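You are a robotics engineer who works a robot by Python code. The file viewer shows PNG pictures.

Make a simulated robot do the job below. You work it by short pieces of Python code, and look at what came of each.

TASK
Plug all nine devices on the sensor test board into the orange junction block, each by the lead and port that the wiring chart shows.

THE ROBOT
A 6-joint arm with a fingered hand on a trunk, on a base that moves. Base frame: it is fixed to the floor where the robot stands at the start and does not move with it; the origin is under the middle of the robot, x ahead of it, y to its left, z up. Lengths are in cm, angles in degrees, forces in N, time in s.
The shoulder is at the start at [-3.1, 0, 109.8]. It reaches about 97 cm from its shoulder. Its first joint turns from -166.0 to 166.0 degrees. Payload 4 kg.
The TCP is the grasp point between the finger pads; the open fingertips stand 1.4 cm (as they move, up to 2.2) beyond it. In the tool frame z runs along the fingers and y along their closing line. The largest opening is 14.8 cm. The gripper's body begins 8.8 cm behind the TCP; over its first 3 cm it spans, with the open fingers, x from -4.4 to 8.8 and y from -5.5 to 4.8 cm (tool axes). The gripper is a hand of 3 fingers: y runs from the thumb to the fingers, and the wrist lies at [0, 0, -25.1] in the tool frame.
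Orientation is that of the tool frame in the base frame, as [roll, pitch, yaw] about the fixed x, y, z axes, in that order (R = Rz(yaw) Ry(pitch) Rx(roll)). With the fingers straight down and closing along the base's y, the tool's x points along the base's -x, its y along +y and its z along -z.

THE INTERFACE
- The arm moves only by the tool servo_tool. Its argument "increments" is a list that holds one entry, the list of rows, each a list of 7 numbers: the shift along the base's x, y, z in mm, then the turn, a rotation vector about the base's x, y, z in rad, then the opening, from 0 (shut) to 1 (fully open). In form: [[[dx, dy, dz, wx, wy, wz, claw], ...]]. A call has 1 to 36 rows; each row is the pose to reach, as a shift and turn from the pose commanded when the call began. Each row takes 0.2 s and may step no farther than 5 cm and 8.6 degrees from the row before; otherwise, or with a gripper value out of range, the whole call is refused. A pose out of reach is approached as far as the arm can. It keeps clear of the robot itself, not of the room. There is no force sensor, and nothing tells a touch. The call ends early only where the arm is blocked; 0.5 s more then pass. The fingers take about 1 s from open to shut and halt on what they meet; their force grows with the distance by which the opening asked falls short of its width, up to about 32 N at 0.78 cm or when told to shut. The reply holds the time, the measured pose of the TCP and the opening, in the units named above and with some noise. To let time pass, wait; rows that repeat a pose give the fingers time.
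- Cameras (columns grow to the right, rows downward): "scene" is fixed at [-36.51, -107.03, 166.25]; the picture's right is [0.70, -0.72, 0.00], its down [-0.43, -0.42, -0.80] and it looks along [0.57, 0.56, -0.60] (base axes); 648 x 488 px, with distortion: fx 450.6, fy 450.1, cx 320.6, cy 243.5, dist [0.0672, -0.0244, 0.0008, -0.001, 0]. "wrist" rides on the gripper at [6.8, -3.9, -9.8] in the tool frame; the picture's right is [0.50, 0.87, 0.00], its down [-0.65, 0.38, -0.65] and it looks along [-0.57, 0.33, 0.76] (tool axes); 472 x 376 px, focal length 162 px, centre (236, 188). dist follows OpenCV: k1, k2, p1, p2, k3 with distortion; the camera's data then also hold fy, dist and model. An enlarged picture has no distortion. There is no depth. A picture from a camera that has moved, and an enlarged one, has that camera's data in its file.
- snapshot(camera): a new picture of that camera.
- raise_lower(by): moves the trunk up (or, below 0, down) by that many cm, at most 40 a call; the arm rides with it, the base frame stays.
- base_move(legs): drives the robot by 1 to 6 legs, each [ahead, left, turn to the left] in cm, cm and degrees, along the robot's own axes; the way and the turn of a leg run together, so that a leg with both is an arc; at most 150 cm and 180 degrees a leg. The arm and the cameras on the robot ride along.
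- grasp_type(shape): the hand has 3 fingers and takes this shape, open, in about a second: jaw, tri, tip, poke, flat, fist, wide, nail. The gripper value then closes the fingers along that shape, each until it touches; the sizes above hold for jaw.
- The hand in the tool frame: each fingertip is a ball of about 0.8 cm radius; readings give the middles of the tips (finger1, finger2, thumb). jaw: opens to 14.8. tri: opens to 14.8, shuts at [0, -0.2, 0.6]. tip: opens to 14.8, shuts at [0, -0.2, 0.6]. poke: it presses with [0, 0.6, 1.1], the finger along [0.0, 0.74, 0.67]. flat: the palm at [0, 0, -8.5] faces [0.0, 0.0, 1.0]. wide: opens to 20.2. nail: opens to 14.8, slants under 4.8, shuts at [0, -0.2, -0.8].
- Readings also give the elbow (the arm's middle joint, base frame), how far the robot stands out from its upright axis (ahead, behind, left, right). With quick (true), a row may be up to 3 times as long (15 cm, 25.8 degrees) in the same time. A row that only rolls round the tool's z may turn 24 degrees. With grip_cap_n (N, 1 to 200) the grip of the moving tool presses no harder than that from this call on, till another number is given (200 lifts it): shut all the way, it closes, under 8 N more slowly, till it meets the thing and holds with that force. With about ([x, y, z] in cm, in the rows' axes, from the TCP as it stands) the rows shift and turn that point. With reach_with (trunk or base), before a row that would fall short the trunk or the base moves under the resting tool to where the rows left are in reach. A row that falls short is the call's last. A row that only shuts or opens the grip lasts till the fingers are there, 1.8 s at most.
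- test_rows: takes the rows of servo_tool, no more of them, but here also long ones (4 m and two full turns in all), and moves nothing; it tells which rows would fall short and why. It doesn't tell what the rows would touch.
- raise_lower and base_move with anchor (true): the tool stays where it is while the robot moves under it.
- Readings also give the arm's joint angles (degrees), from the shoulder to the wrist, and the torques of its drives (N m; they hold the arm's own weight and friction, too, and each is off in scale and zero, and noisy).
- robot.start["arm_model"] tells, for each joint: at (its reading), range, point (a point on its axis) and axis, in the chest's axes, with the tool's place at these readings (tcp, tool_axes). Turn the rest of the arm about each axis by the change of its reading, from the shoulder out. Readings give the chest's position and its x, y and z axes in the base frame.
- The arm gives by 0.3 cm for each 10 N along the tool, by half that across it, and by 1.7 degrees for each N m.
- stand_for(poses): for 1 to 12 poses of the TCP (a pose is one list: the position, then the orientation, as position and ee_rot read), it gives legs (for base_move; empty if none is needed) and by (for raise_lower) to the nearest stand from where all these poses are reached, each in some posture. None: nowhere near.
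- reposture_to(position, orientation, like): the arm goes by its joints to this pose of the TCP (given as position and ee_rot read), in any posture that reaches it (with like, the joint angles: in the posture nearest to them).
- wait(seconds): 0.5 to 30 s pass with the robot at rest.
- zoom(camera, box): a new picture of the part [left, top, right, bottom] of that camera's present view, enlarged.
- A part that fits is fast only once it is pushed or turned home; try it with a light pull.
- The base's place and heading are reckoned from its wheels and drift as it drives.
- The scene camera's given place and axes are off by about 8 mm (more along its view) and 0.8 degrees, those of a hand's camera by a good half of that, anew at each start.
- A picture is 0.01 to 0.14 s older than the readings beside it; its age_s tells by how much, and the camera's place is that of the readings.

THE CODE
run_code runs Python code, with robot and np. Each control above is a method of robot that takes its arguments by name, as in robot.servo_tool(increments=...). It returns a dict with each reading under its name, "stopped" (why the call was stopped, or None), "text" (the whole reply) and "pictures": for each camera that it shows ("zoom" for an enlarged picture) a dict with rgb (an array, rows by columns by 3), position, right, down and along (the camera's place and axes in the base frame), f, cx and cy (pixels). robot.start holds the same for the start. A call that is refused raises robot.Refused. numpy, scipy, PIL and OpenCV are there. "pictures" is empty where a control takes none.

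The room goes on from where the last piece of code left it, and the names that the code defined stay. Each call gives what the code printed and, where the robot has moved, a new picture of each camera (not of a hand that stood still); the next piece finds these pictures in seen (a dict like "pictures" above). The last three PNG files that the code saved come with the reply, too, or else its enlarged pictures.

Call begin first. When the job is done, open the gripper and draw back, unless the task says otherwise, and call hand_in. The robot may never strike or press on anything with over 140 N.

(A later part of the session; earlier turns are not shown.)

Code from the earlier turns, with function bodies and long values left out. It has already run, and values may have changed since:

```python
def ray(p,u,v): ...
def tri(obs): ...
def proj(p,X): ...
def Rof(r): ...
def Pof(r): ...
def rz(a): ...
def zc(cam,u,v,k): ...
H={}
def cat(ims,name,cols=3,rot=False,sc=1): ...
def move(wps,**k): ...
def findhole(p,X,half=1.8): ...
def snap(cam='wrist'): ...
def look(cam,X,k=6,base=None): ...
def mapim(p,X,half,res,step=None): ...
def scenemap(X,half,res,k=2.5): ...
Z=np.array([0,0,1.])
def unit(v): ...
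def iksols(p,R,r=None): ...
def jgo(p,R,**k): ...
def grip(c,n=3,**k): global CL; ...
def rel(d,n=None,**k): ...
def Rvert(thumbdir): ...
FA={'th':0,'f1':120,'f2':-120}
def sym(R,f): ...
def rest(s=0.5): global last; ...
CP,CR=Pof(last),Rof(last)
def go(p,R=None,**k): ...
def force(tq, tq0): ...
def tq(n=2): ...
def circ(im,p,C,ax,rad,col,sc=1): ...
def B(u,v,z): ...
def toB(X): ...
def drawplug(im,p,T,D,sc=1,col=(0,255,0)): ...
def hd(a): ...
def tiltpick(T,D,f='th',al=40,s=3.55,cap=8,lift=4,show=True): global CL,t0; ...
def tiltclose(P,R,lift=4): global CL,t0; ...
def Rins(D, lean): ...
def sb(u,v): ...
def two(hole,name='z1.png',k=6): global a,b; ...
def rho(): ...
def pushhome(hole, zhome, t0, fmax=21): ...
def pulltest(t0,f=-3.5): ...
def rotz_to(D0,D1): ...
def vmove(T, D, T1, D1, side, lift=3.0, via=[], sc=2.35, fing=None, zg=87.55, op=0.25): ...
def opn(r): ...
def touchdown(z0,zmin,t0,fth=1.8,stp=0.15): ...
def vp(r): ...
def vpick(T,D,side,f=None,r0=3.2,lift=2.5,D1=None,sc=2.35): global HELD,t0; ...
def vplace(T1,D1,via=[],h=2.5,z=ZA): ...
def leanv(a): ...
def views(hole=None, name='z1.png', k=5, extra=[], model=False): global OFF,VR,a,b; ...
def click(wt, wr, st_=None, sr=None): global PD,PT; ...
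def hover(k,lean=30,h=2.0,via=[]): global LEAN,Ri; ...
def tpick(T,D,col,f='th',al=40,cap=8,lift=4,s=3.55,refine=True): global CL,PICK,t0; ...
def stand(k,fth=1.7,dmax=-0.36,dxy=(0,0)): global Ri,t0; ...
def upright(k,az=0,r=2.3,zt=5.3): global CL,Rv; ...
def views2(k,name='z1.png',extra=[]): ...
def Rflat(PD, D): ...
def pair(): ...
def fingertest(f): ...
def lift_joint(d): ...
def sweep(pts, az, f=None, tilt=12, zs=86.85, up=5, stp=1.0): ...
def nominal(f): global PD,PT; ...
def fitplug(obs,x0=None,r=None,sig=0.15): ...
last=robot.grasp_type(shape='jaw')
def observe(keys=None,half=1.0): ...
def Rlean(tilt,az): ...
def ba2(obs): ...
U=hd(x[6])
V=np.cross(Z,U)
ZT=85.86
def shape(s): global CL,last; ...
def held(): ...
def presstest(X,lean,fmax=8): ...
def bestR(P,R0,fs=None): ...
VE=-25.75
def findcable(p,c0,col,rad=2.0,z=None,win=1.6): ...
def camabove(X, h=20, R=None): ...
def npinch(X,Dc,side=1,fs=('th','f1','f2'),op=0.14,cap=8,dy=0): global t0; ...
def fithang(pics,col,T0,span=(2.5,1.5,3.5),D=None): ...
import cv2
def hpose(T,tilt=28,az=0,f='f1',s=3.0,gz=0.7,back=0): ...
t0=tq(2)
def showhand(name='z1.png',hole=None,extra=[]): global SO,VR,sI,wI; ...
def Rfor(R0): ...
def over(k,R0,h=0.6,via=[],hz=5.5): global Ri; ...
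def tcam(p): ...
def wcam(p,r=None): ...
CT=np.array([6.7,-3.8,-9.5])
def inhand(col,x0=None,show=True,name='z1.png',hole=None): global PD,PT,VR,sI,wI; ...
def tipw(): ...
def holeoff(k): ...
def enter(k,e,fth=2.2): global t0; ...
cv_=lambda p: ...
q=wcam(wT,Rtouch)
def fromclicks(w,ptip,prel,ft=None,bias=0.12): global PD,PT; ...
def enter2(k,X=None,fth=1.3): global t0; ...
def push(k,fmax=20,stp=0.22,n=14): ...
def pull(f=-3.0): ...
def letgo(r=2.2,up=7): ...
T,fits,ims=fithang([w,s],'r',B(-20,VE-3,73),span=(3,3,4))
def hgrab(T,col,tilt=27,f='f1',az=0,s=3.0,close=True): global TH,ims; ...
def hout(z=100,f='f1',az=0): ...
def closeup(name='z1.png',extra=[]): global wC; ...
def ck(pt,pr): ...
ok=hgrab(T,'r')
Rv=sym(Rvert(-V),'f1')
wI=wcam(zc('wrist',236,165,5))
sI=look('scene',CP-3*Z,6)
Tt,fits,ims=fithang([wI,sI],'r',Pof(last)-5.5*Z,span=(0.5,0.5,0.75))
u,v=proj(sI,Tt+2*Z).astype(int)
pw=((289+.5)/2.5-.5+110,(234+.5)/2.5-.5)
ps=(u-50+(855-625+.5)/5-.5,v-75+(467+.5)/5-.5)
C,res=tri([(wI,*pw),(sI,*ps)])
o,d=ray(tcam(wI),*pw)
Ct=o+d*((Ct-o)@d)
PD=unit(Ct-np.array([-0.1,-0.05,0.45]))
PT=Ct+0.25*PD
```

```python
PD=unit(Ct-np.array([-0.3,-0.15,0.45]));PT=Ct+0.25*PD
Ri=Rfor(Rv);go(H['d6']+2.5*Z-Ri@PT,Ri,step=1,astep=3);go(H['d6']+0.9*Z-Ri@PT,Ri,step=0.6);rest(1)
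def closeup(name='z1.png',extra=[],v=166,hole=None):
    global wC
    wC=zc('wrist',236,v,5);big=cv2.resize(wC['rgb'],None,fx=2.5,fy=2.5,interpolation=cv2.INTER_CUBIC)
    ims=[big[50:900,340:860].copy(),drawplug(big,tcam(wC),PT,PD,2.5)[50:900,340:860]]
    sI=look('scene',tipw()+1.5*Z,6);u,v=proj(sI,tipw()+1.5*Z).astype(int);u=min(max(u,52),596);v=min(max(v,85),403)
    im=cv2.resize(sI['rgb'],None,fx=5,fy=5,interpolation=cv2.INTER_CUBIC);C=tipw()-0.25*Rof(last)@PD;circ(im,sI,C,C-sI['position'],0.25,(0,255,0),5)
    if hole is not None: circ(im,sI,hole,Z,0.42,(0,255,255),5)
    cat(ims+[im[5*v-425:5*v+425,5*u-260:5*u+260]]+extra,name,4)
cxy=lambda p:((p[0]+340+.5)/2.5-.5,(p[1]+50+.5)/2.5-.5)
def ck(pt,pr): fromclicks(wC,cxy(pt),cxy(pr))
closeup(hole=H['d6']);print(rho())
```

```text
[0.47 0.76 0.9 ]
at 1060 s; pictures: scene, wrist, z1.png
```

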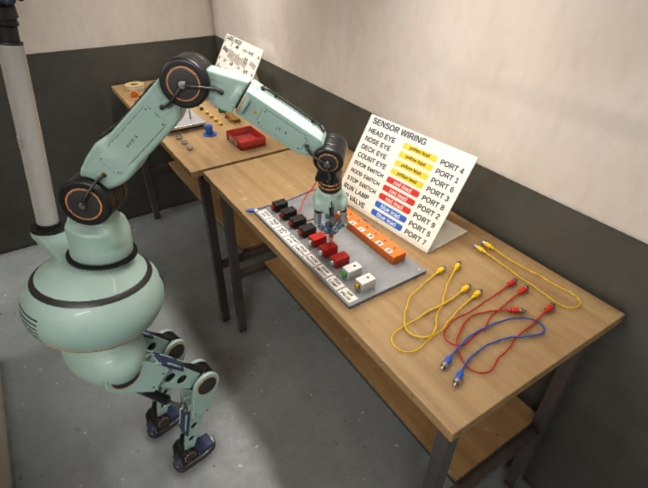

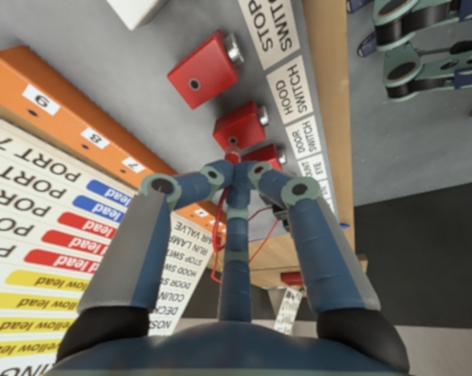

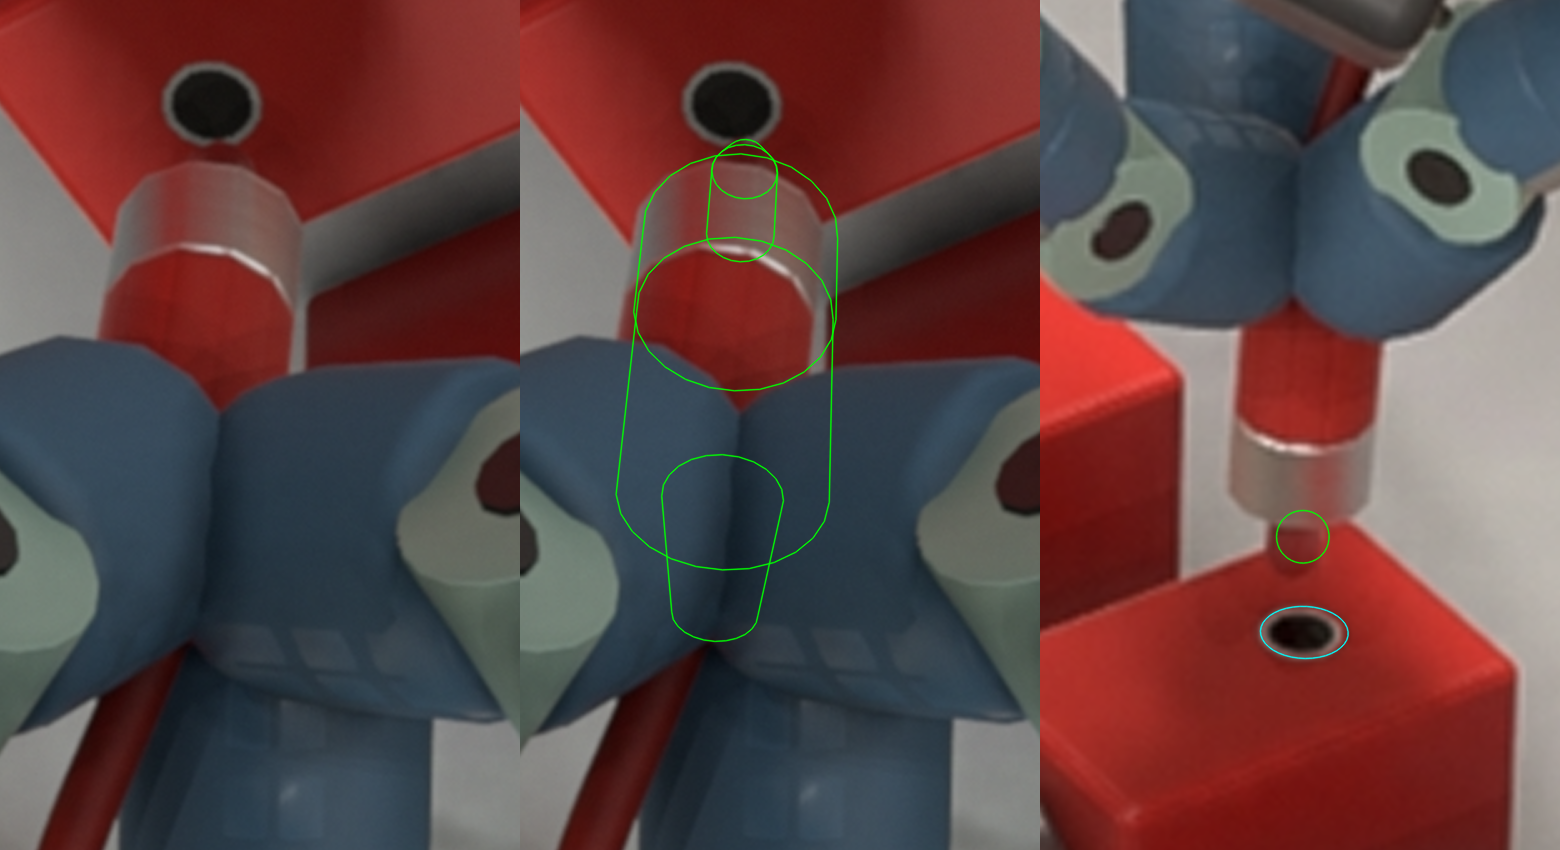

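```python
PT=PT+0.15*unit(PT-CT)
def findh(k):
    X,s,hi=findhole(wcam(zc('wrist',236,160,4.5)),H[k],0.9);print(' hole seen at',(toB(X)-toB(H[k]))[:2],'s %.2f'%s);return X if s>0.9 else H[k]
F=enter2('d6',findh('d6'))
def push(k,fmax=20,stp=0.22,n=14):
    log=[]
    for i in range(n):
        rel([0,0,-stp],free=False);F=force(tq(2),t0);d=(tipw()-H[k])[2];log.append('%.2f/%.1f'%(d,F[2]))
        if F[2]>fmax or d<-1.6 or (F[2]>9 and d>-0.1): break
    print('push',' '.join(log),'F',F,rho(),np.array(last['fingertips'])[:,2]);return d,F
push('d6',7,0.18,5)
closeup(hole=H['d6'])
```

```text
hole seen at [-0.07  0.15] s 1.13
enter -0.39:0.21/-0.3,0.0 -0.23:-0.03/0.2,0.0 -0.07:-0.15/0.2,0.1 0.09:-0.06/1.1,0.2 0.25:-0.30/3.0,0.8 [0.37 0.62 0.9 ]
push -0.29/5.4 -0.44/6.3 -0.48/8.5 F [ 0.18 -1.31  8.54] [0.35 0.62 0.9 ] [0.2  0.41 0.5 ]
at 1070 s; pictures: scene, wrist, z1.png
```

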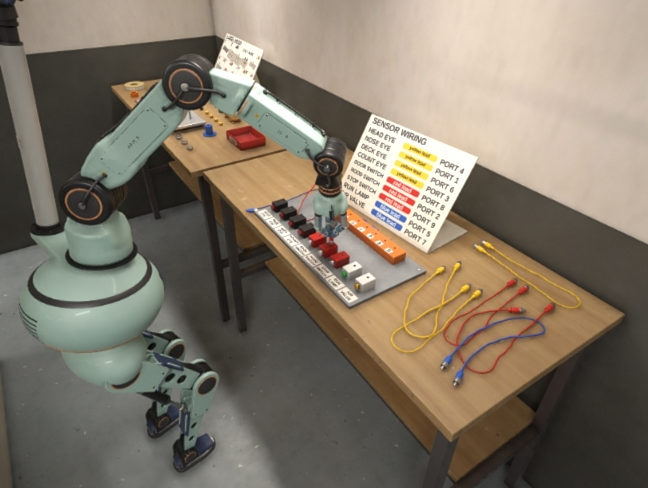

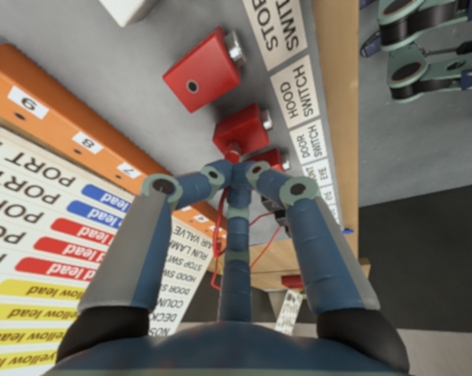

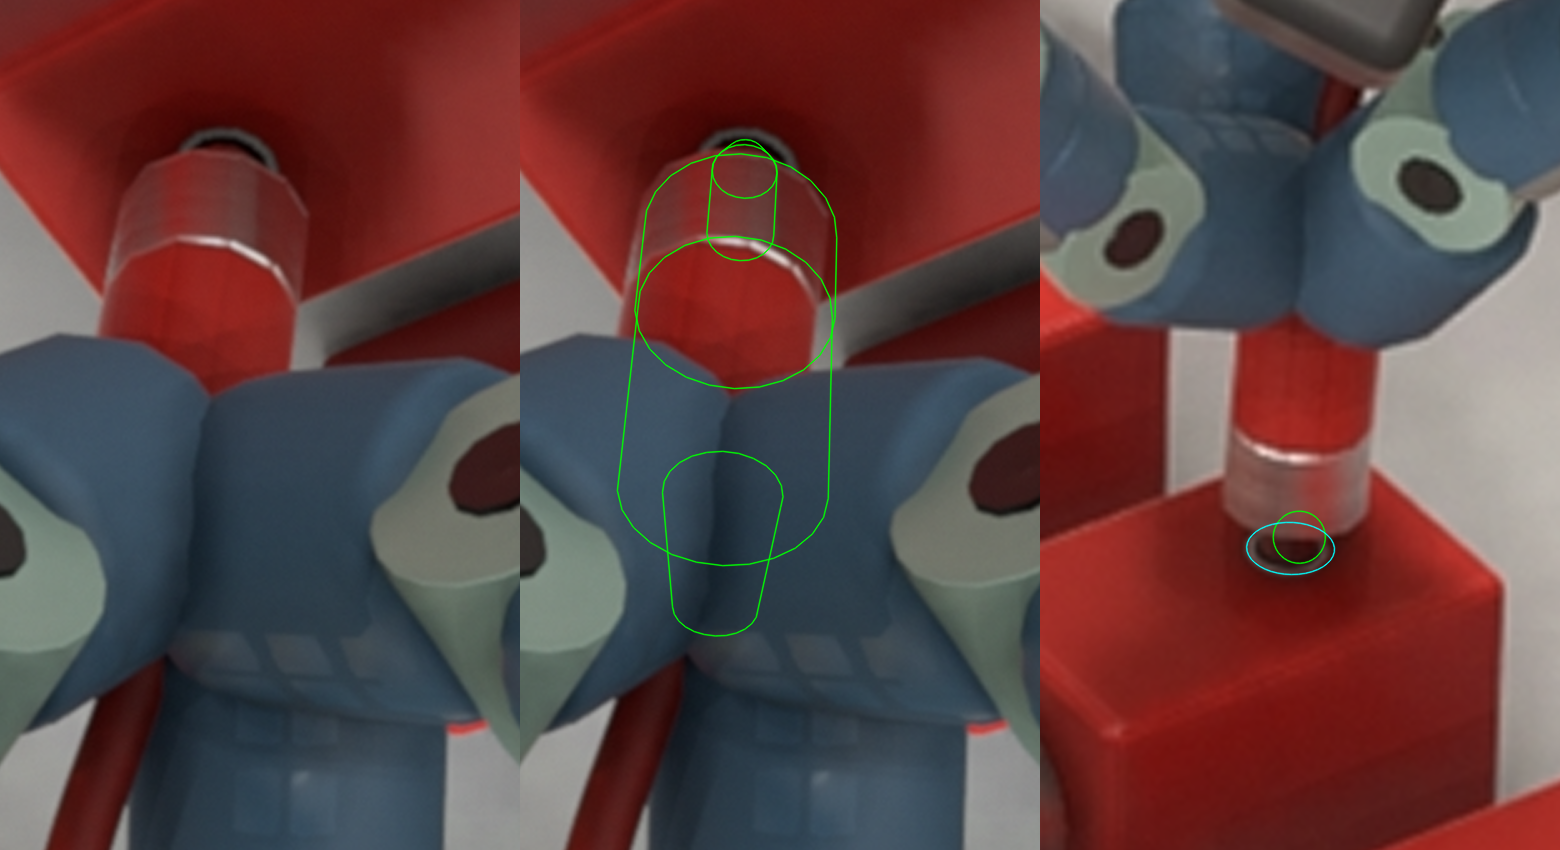

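```python
d,F=push('d6',19,0.22,9)
closeup(hole=H['d6'])
```

```text
push -0.58/13.9 -0.62/17.5 -1.03/14.1 -1.04/18.7 -1.05/22.8 F [-1.87 -1.16 22.82] [0.36 0.62 0.76] [0.21 0.41 0.51]
at 1075 s; pictures: scene, wrist, z1.png
```

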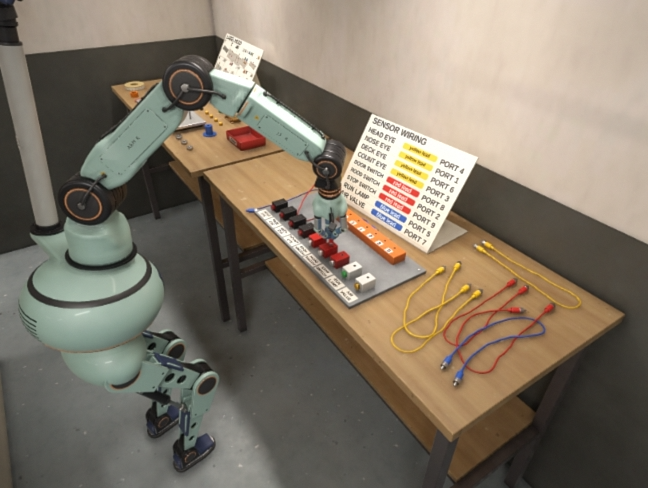

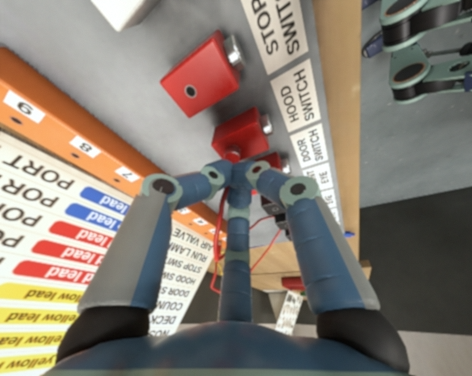

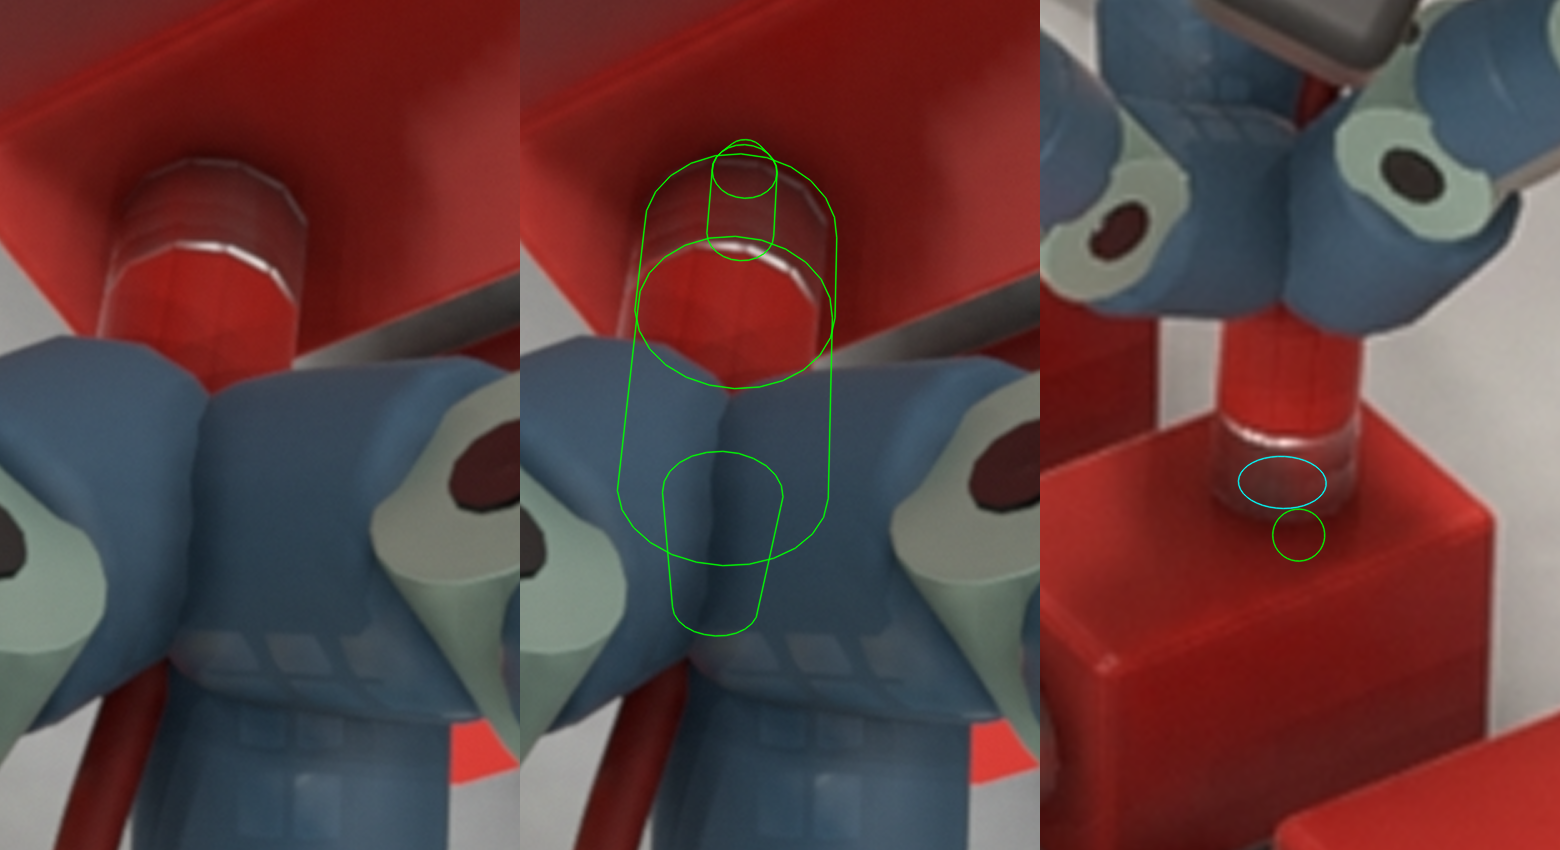

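```python
ok=pull()
letgo();go(CP+8*Z-2*V,step=2);jgo(B(-9,-14,106),sym(Rvert(-V),'th'),claw=1.0);rest()
s=look('scene',B(8,-8,90),3);w=snap()
cat([s['rgb'],cv2.resize(w['rgb'],None,fx=1.6,fy=1.6)],'z1.png')
```

```text
pull 94.12/14.8 94.13/6.5 94.15/2.2 94.33/0.6 94.33/0.1 94.39/-4.6 FAST
at 1090 s; pictures: scene, wrist, z1.png
```

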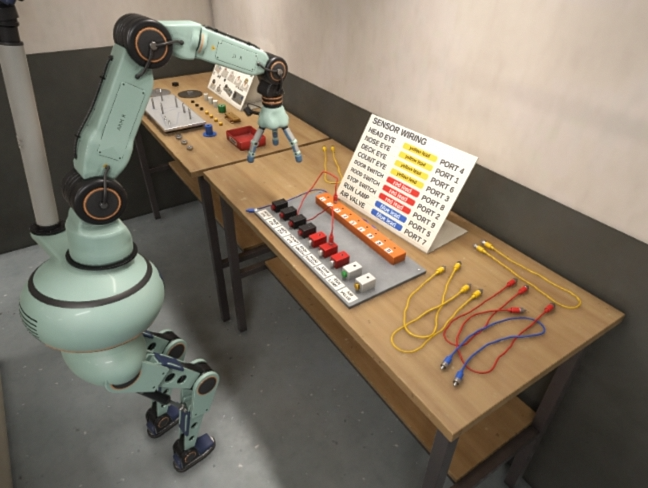

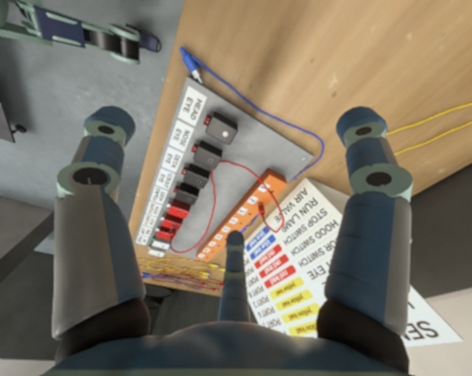

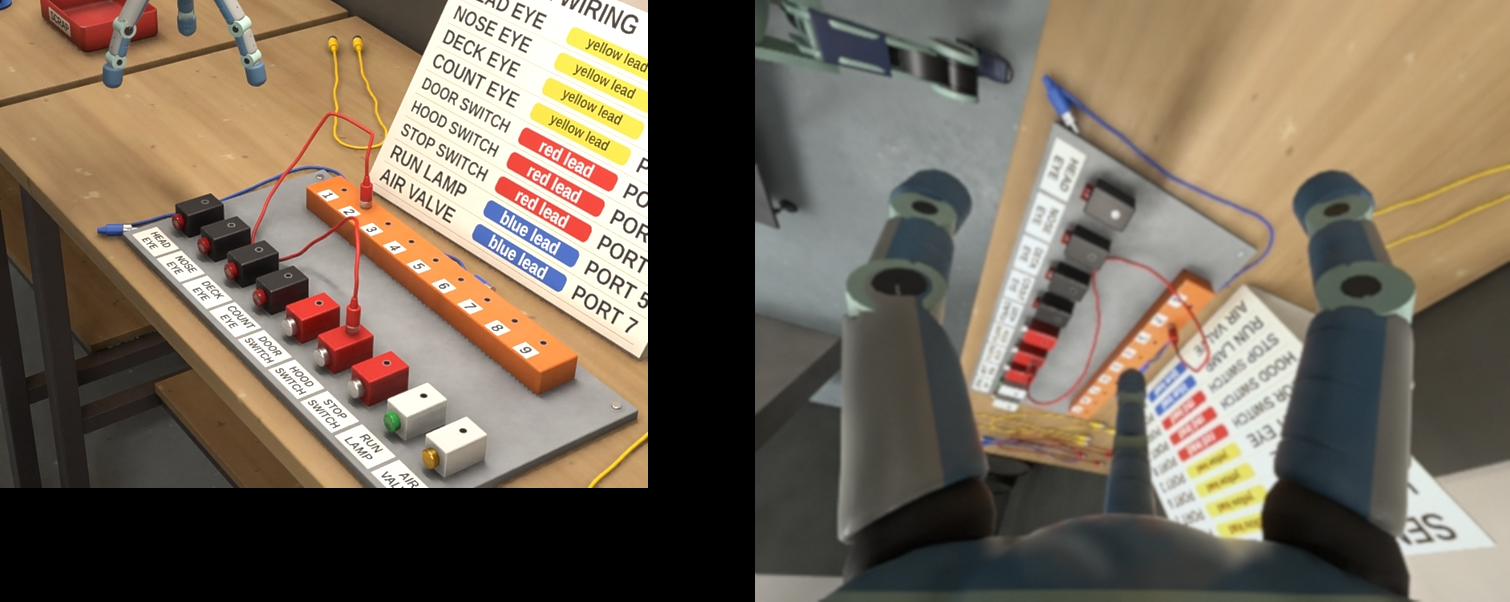

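```python
w=look('wrist',np.array([79,0,ZT]),1.5)
im=mapim(w,[80,2,ZT+0.2],20,0.06)
for x_ in (72,74,76,78,80,82): print(x_,iksols(np.array([x_,-4,ZT+0.3]),Rvert(-V)))
print(robot.stand_for(poses=[[80,0,86,180,0,77]])['text'])
cat([im,scenemap(np.array([80,2,ZT+0.2]),20,0.06,4)],'z1.png')
```

```text
72 None
74 None
76 None
78 None
80 None
82 None
legs: [[30.0, 0.0, 0.0]]
by: 0.0
at 1090 s; pictures: scene, wrist, z1.png
```

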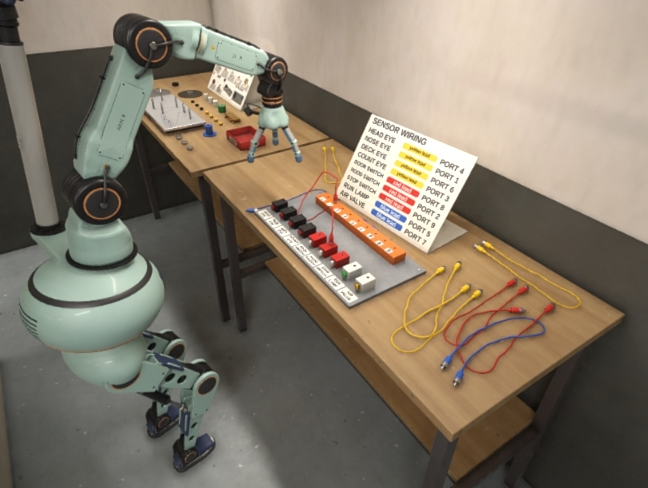

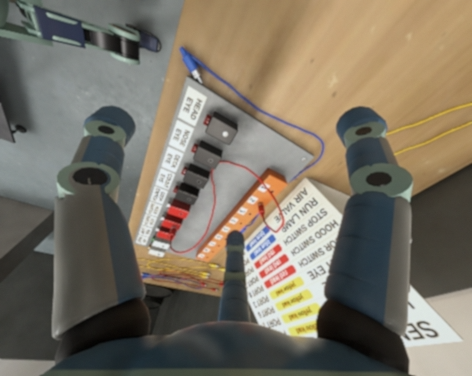

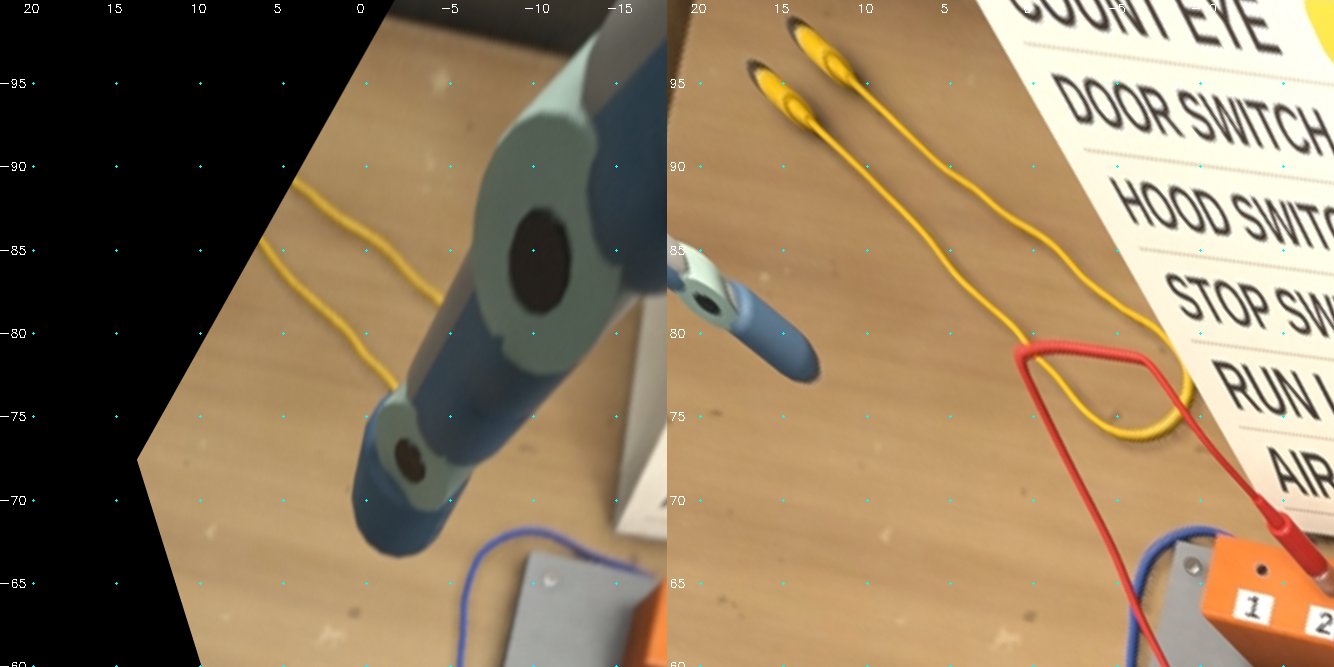

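```python
go(B(-12,-18,101));rest()
w=look('wrist',B(-13,-14,ZT),1.6)
cat([mapim(w,B(-13,-13,ZT+0.2),15,0.04,2),w['rgb']],'z1.png')
```

```text
at 1092 s; pictures: scene, wrist, z1.png
```

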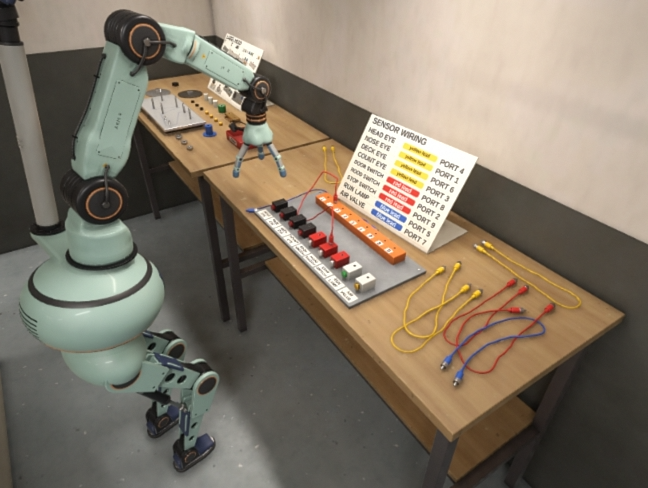

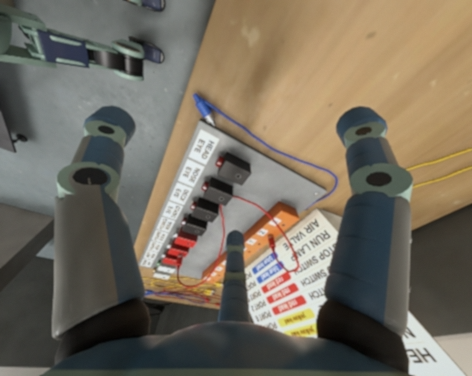

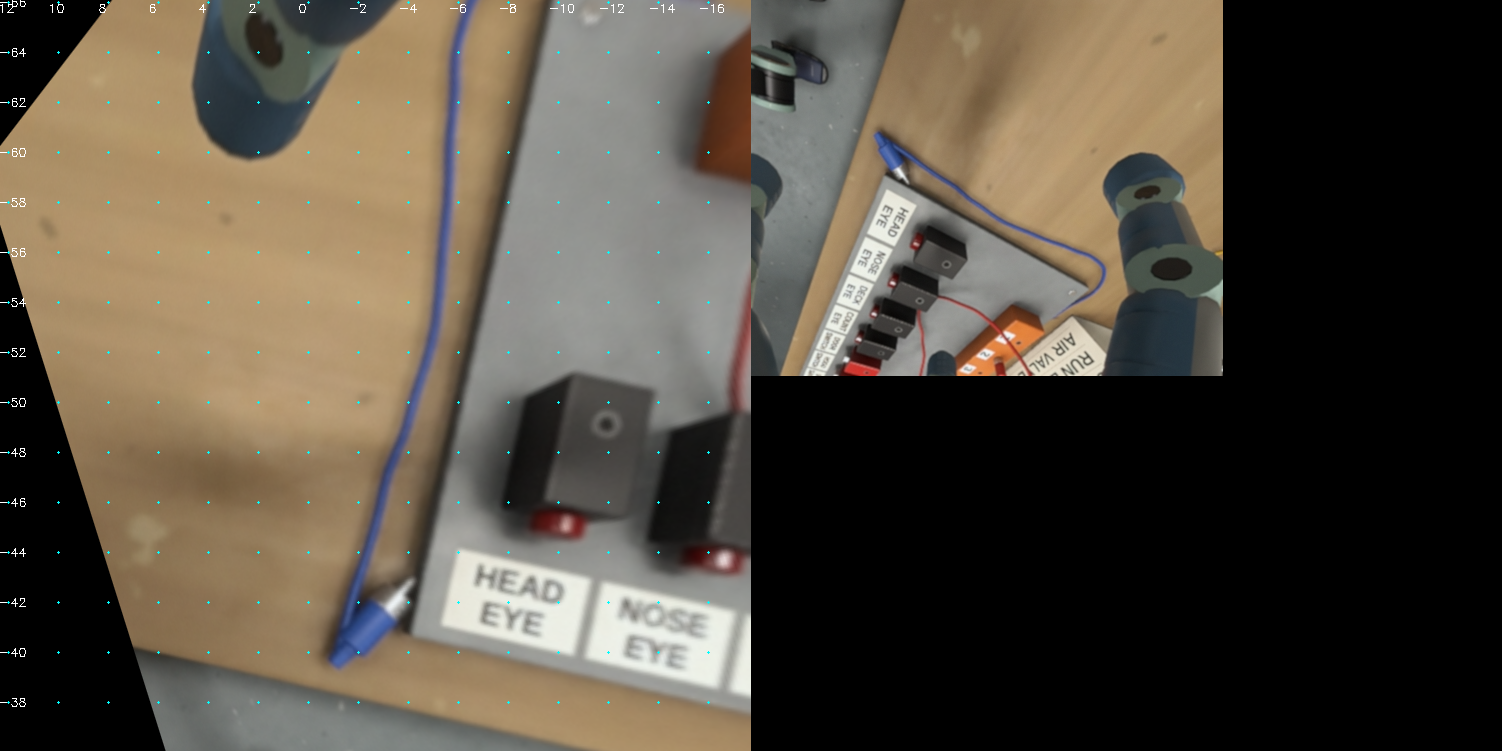

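```python
X,Dc,_=findcable(w,[62,-5.8],'b');Dc=Dc*np.sign(-Dc@V);print(X,Dc)
for sd in (1,-1):
    print(sd,[(f,None if (q:=iksols(np.r_[X[:2],ZT],sym(Rvert(sd*np.cross(Z,Dc)),f))) is None else q[6].round()) for f in FA],np.cross(Z,Dc)*sd@U)
npinch(X,Dc,side=-1 if np.cross(Z,Dc)@U>0 else 1,fs=('th','f2','f1'),op=0.12)
rel([0,0,2.4],n=3,free=False);t0=tq(2)
move([(B(-18,-3,92),CR),(B(-28,-7,96),CR)],step=1.5);print(force(tq(1),t0),rho())
s=look('scene',B(-10,-5,90),3);cat([s['rgb']],'z1.png')
```

```text
[62.   -5.8  86.06] [-1.    0.08  0.  ]
1 [('th', np.float64(-91.0)), ('f1', np.float64(149.0)), ('f2', np.float64(29.0))] 0.9894308142292502
-1 [('th', np.float64(89.0)), ('f1', np.float64(-31.0)), ('f2', np.float64(-151.0))] -0.9894308142292502
npinch f1 z 86.60 F 10.0 [0.58 0.76 0.63] 0.01
[-0.08 -0.38  1.13] [0.58 0.76 0.63]
at 1104 s; pictures: scene, wrist, z1.png
```

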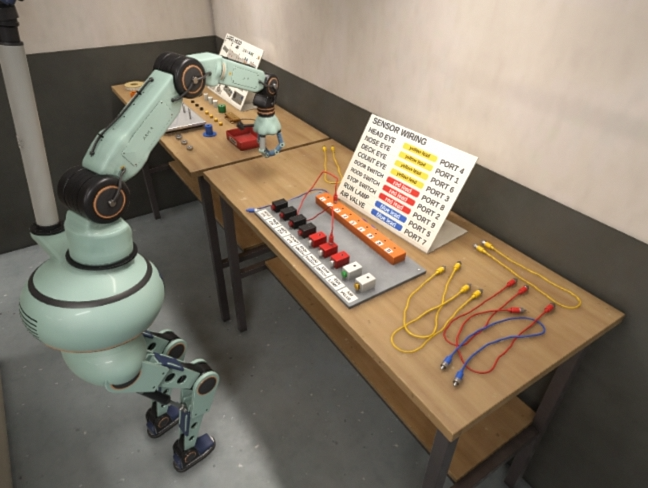

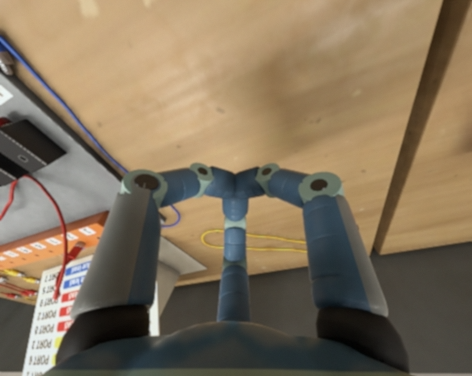

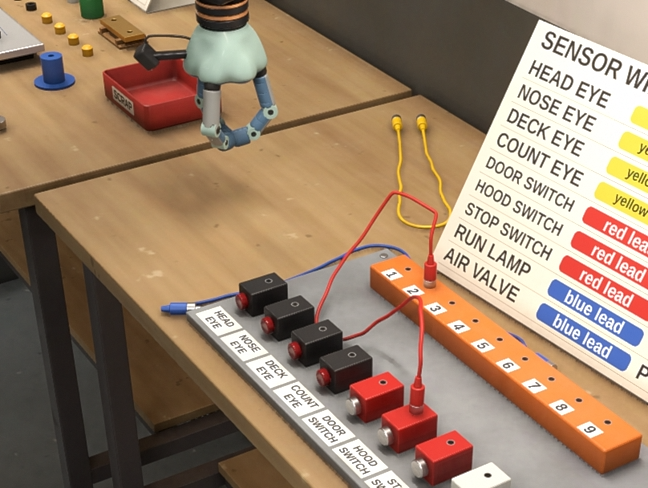

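```python
for c in (0.2,0.16,0.14,0.12,0.1,0.06):
    grip(c,n=3);print(c,last['grip_width'],last['fingertips'])
grip(0.14)
go(B(-17,-8,96));rest()
w=look('wrist',B(-12,-6,ZT),1.8);s=look('scene',B(-12,-6,ZT),6)
cat([mapim(w,B(-12,-6,ZT+0.2),13,0.04,2),mapim(s,B(-12,-6,ZT+0.2),13,0.04,2)],'z1.png')
```

```text
0.2 2.85 [[1.99, 1.16, -0.8], [-1.95, 1.02, -0.77], [0.06, -2.18, -0.8]]
0.16 2.33 [[1.54, 1.04, -0.86], [-1.62, 0.85, -0.9], [-0.04, -1.91, -0.83]]
0.14 2.04 [[1.58, 0.88, -0.84], [-1.62, 0.85, -0.9], [0.06, -1.74, -0.8]]
0.12 1.71 [[1.4, 0.77, -0.91], [-1.44, 0.8, -0.91], [-0.03, -1.68, -0.78]]
0.1 1.43 [[1.34, 0.7, -0.76], [-1.27, 0.72, -0.81], [-0.03, -1.68, -0.78]]
0.06 0.97 [[1.11, 0.63, -0.77], [-1.07, 0.63, -0.82], [0.0, -1.32, -0.77]]
at 1113 s; pictures: scene, wrist, z1.png
```

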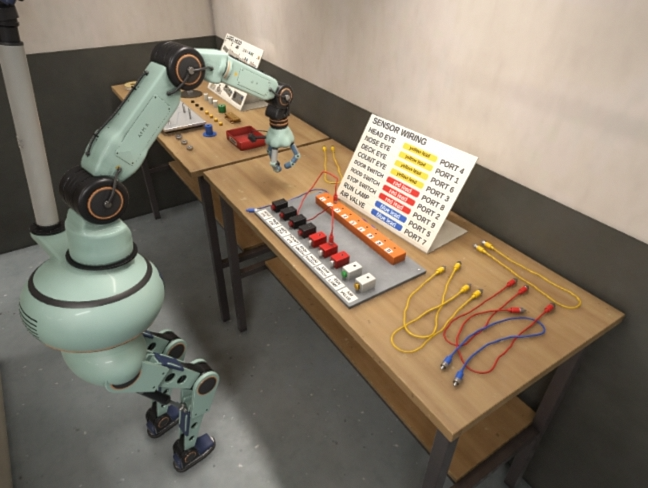

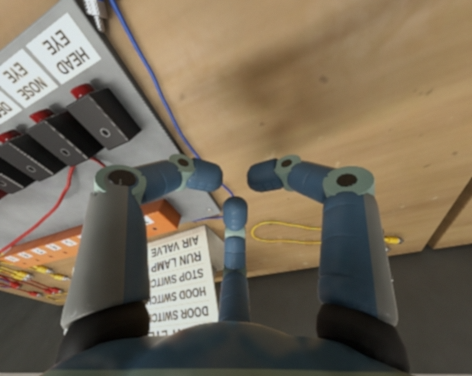

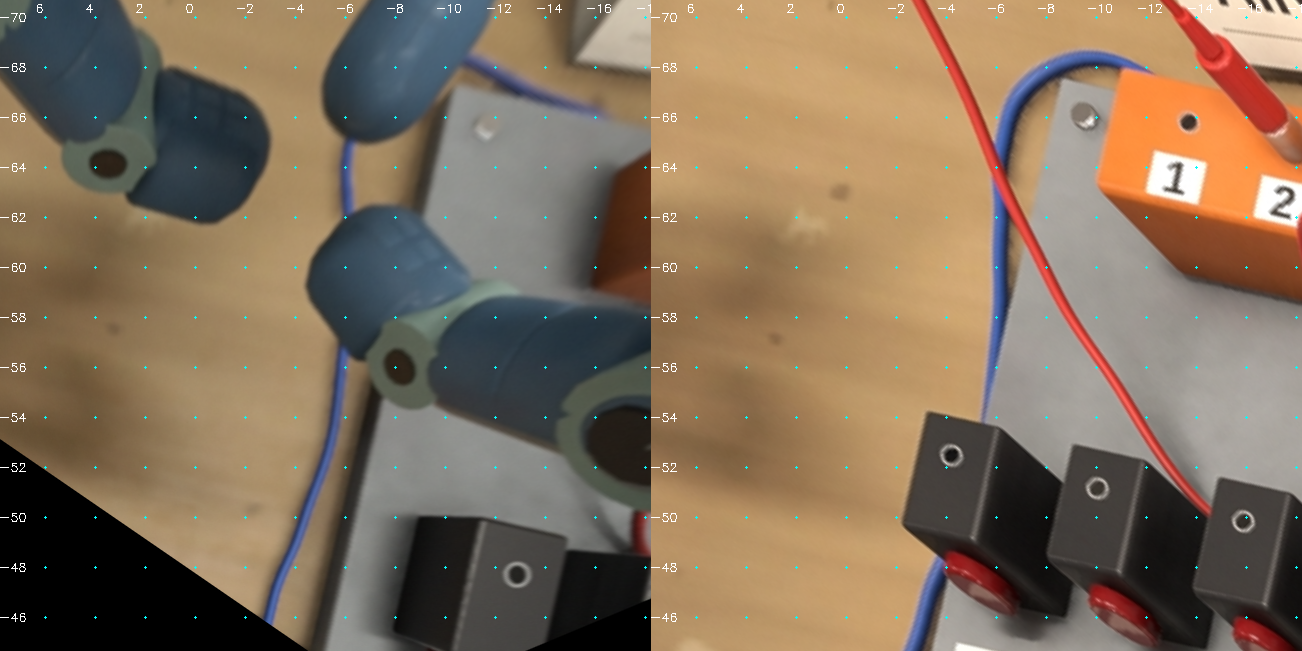

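```python
def jpinch(X,Dc,side=1,fs=('th','f1','f2'),op=0.12,cap=10,dy=0,sh='jaw'):
    global t0
    shape(sh);R0=Rvert(side*np.cross(Z,Dc));best=None
    for ff in fs:
        q=iksols(np.r_[X[:2],ZT+1.4],sym(R0,ff))
        if q is None or abs(q[6]-dy)>165: continue
        c=max(abs(q[6]),abs(q[6]-dy))*0.5+0.5*abs(q[6]-last['joint angles'][6])
        if best is None or c<best[0]: best=(c,ff)
    assert best,'no ik'
    R=sym(R0,best[1]);P=X+0.15*R0[:,1];P[2]=X[2]+1.25
    jgo(P+6*Z,R,claw=op,grip_cap_n=cap);go(P+1.5*Z,R);rest();t0=tq(2)
    F=touchdown(P[2]+0.2,P[2]-0.45,t0,1.5,0.12);z=Pof(last)[2]
    grip(0,n=2);print('jpinch',best[1],'z %.2f F %.1f'%(z,F[2]),rho(),last['grip_width'])
X=np.array([62.5,-6.05,ZT+0.2]);Dc=unit(np.array([-1,0.03,0]))
jpinch(X,Dc,side=-1)
rel([0,0,2.4],n=3,free=False);print(rho())
s=look('scene',X+2*Z,6);w=zc('wrist',236,176,2.5);cat([s['rgb'],w['rgb']],'z1.png')
```

```text
jpinch f1 z 87.39 F 5.0 [0.78 0.65 0.55] 0.0
[0.59 0.74 0.42]
at 1122 s; pictures: scene, wrist, z1.png
```

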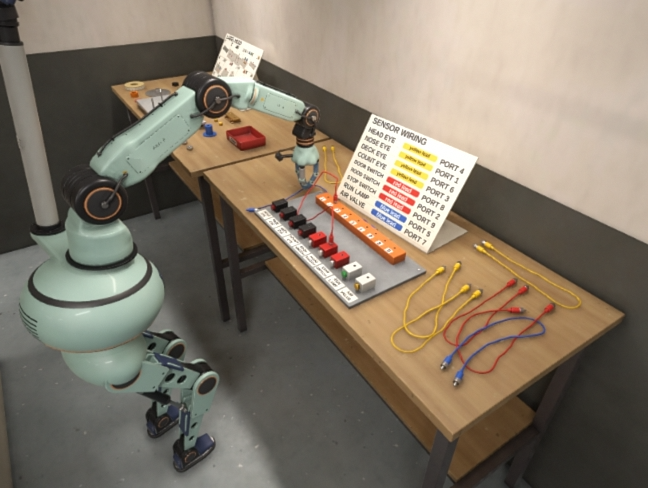

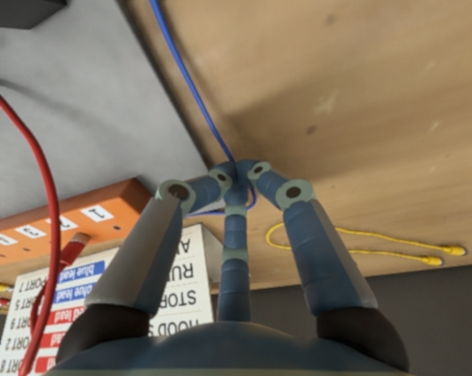

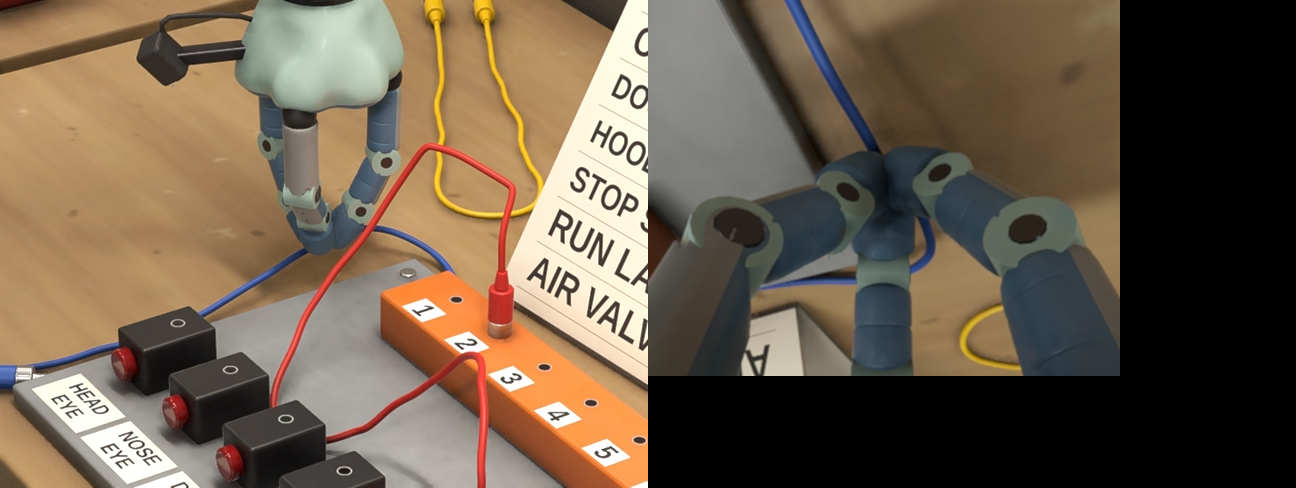

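```python
t0=tq(2)
Rq=rz(-25)@CR
move([(B(-18,-2,92),CR),(B(-28,-6,96),Rq)],step=1.5);print(force(tq(1),t0),rho())
s1=look('scene',B(-10,-3,90),3)
move([(B(-36,-10,101),Rq)],step=1.2);print(force(tq(1),t0),rho())
s=look('scene',B(-14,-5,90),3);cat([s1['rgb'],s['rgb']],'z1.png')
```

```text
[-0.08 -0.42  0.63] [0.59 0.74 0.3 ]
[-0.14 -0.96  0.46] [0.59 0.74 0.3 ]
at 1129 s; pictures: scene, wrist, z1.png
```

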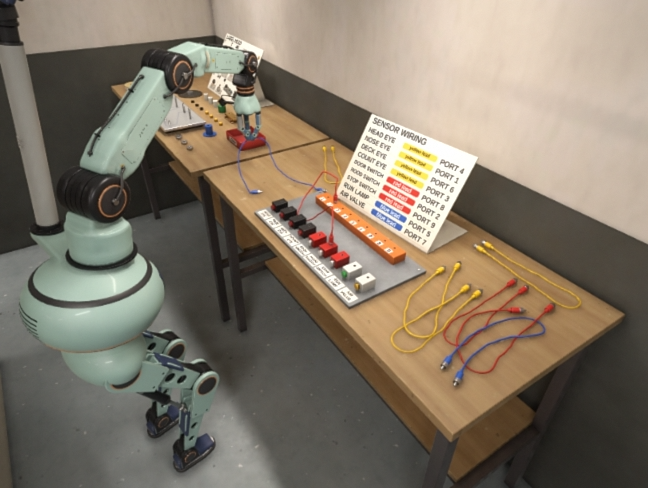

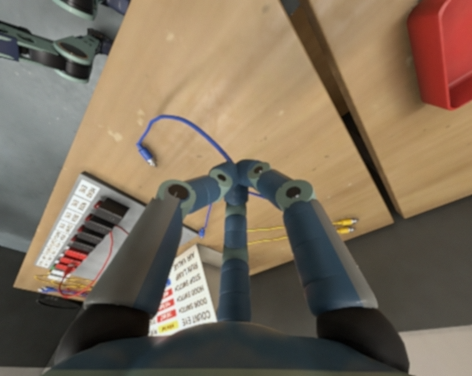

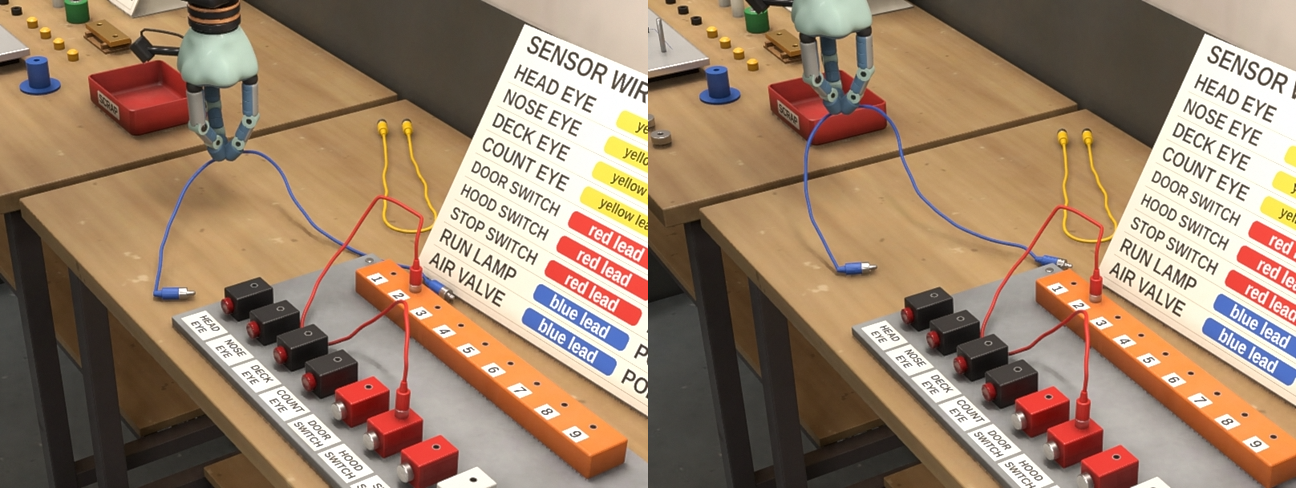

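```python
move([(B(-33,-13,112),CR),(B(-27,-25,112),rz(14)@CR)],step=1.8);rest(1.5)
s1=look('scene',B(-22,-18,95),3)
move([(B(-27,-25,99),CR),(B(-27,-16.5,88.2),CR)],step=1.5);rest(1)
s=look('scene',B(-22,-18,86),3);cat([s1['rgb'],s['rgb']],'z1.png');print(rho())
```

```text
[0.55 0.55 0.56]
at 1142 s; pictures: scene, wrist, z1.png
```

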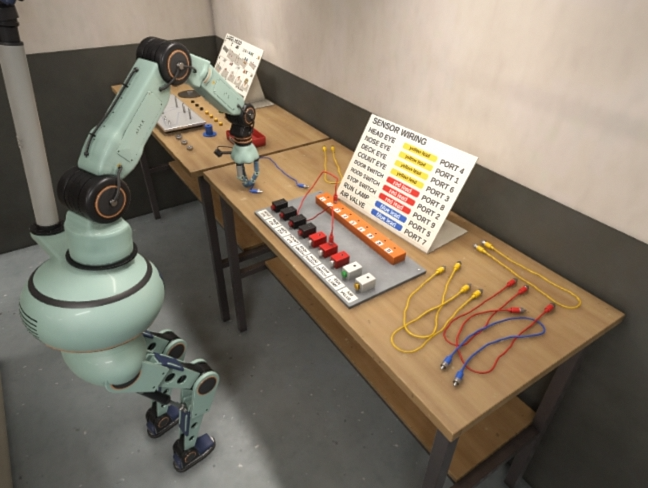

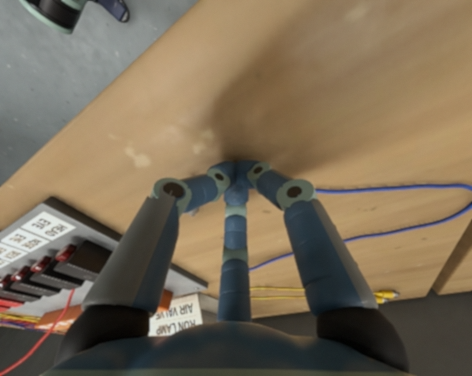

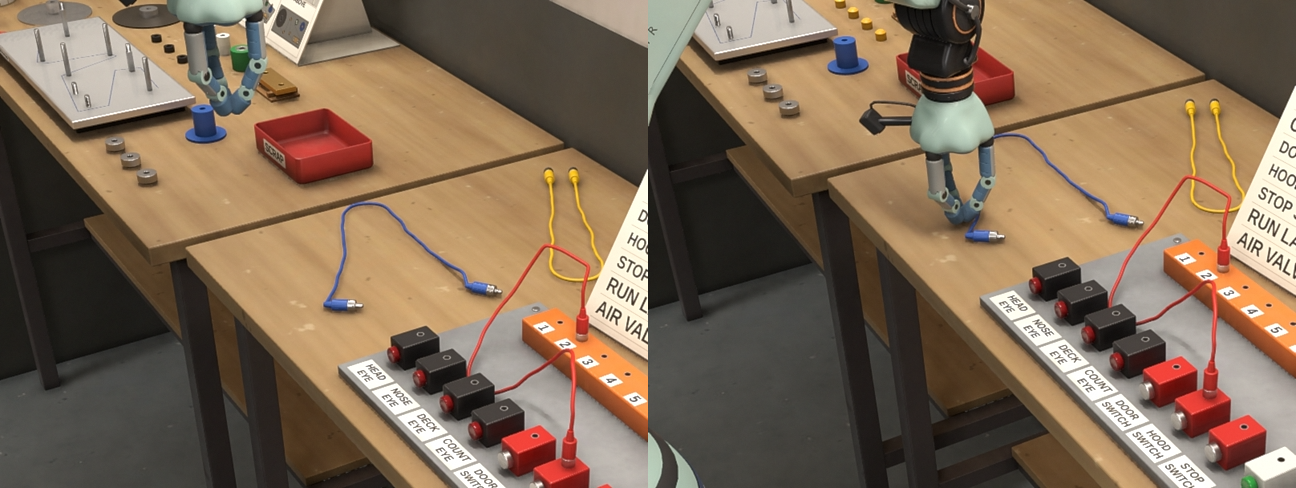

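```python
rel([0,0,5],n=4);jgo(B(-24,-14,101),sym(Rvert(-V),'th'),claw=1.0);rest()
w=snap();cat([mapim(w,B(-27,-8,ZT+0.2),19,0.05)],'z1.png')
```

```text
at 1148 s; pictures: scene, wrist, z1.png
```

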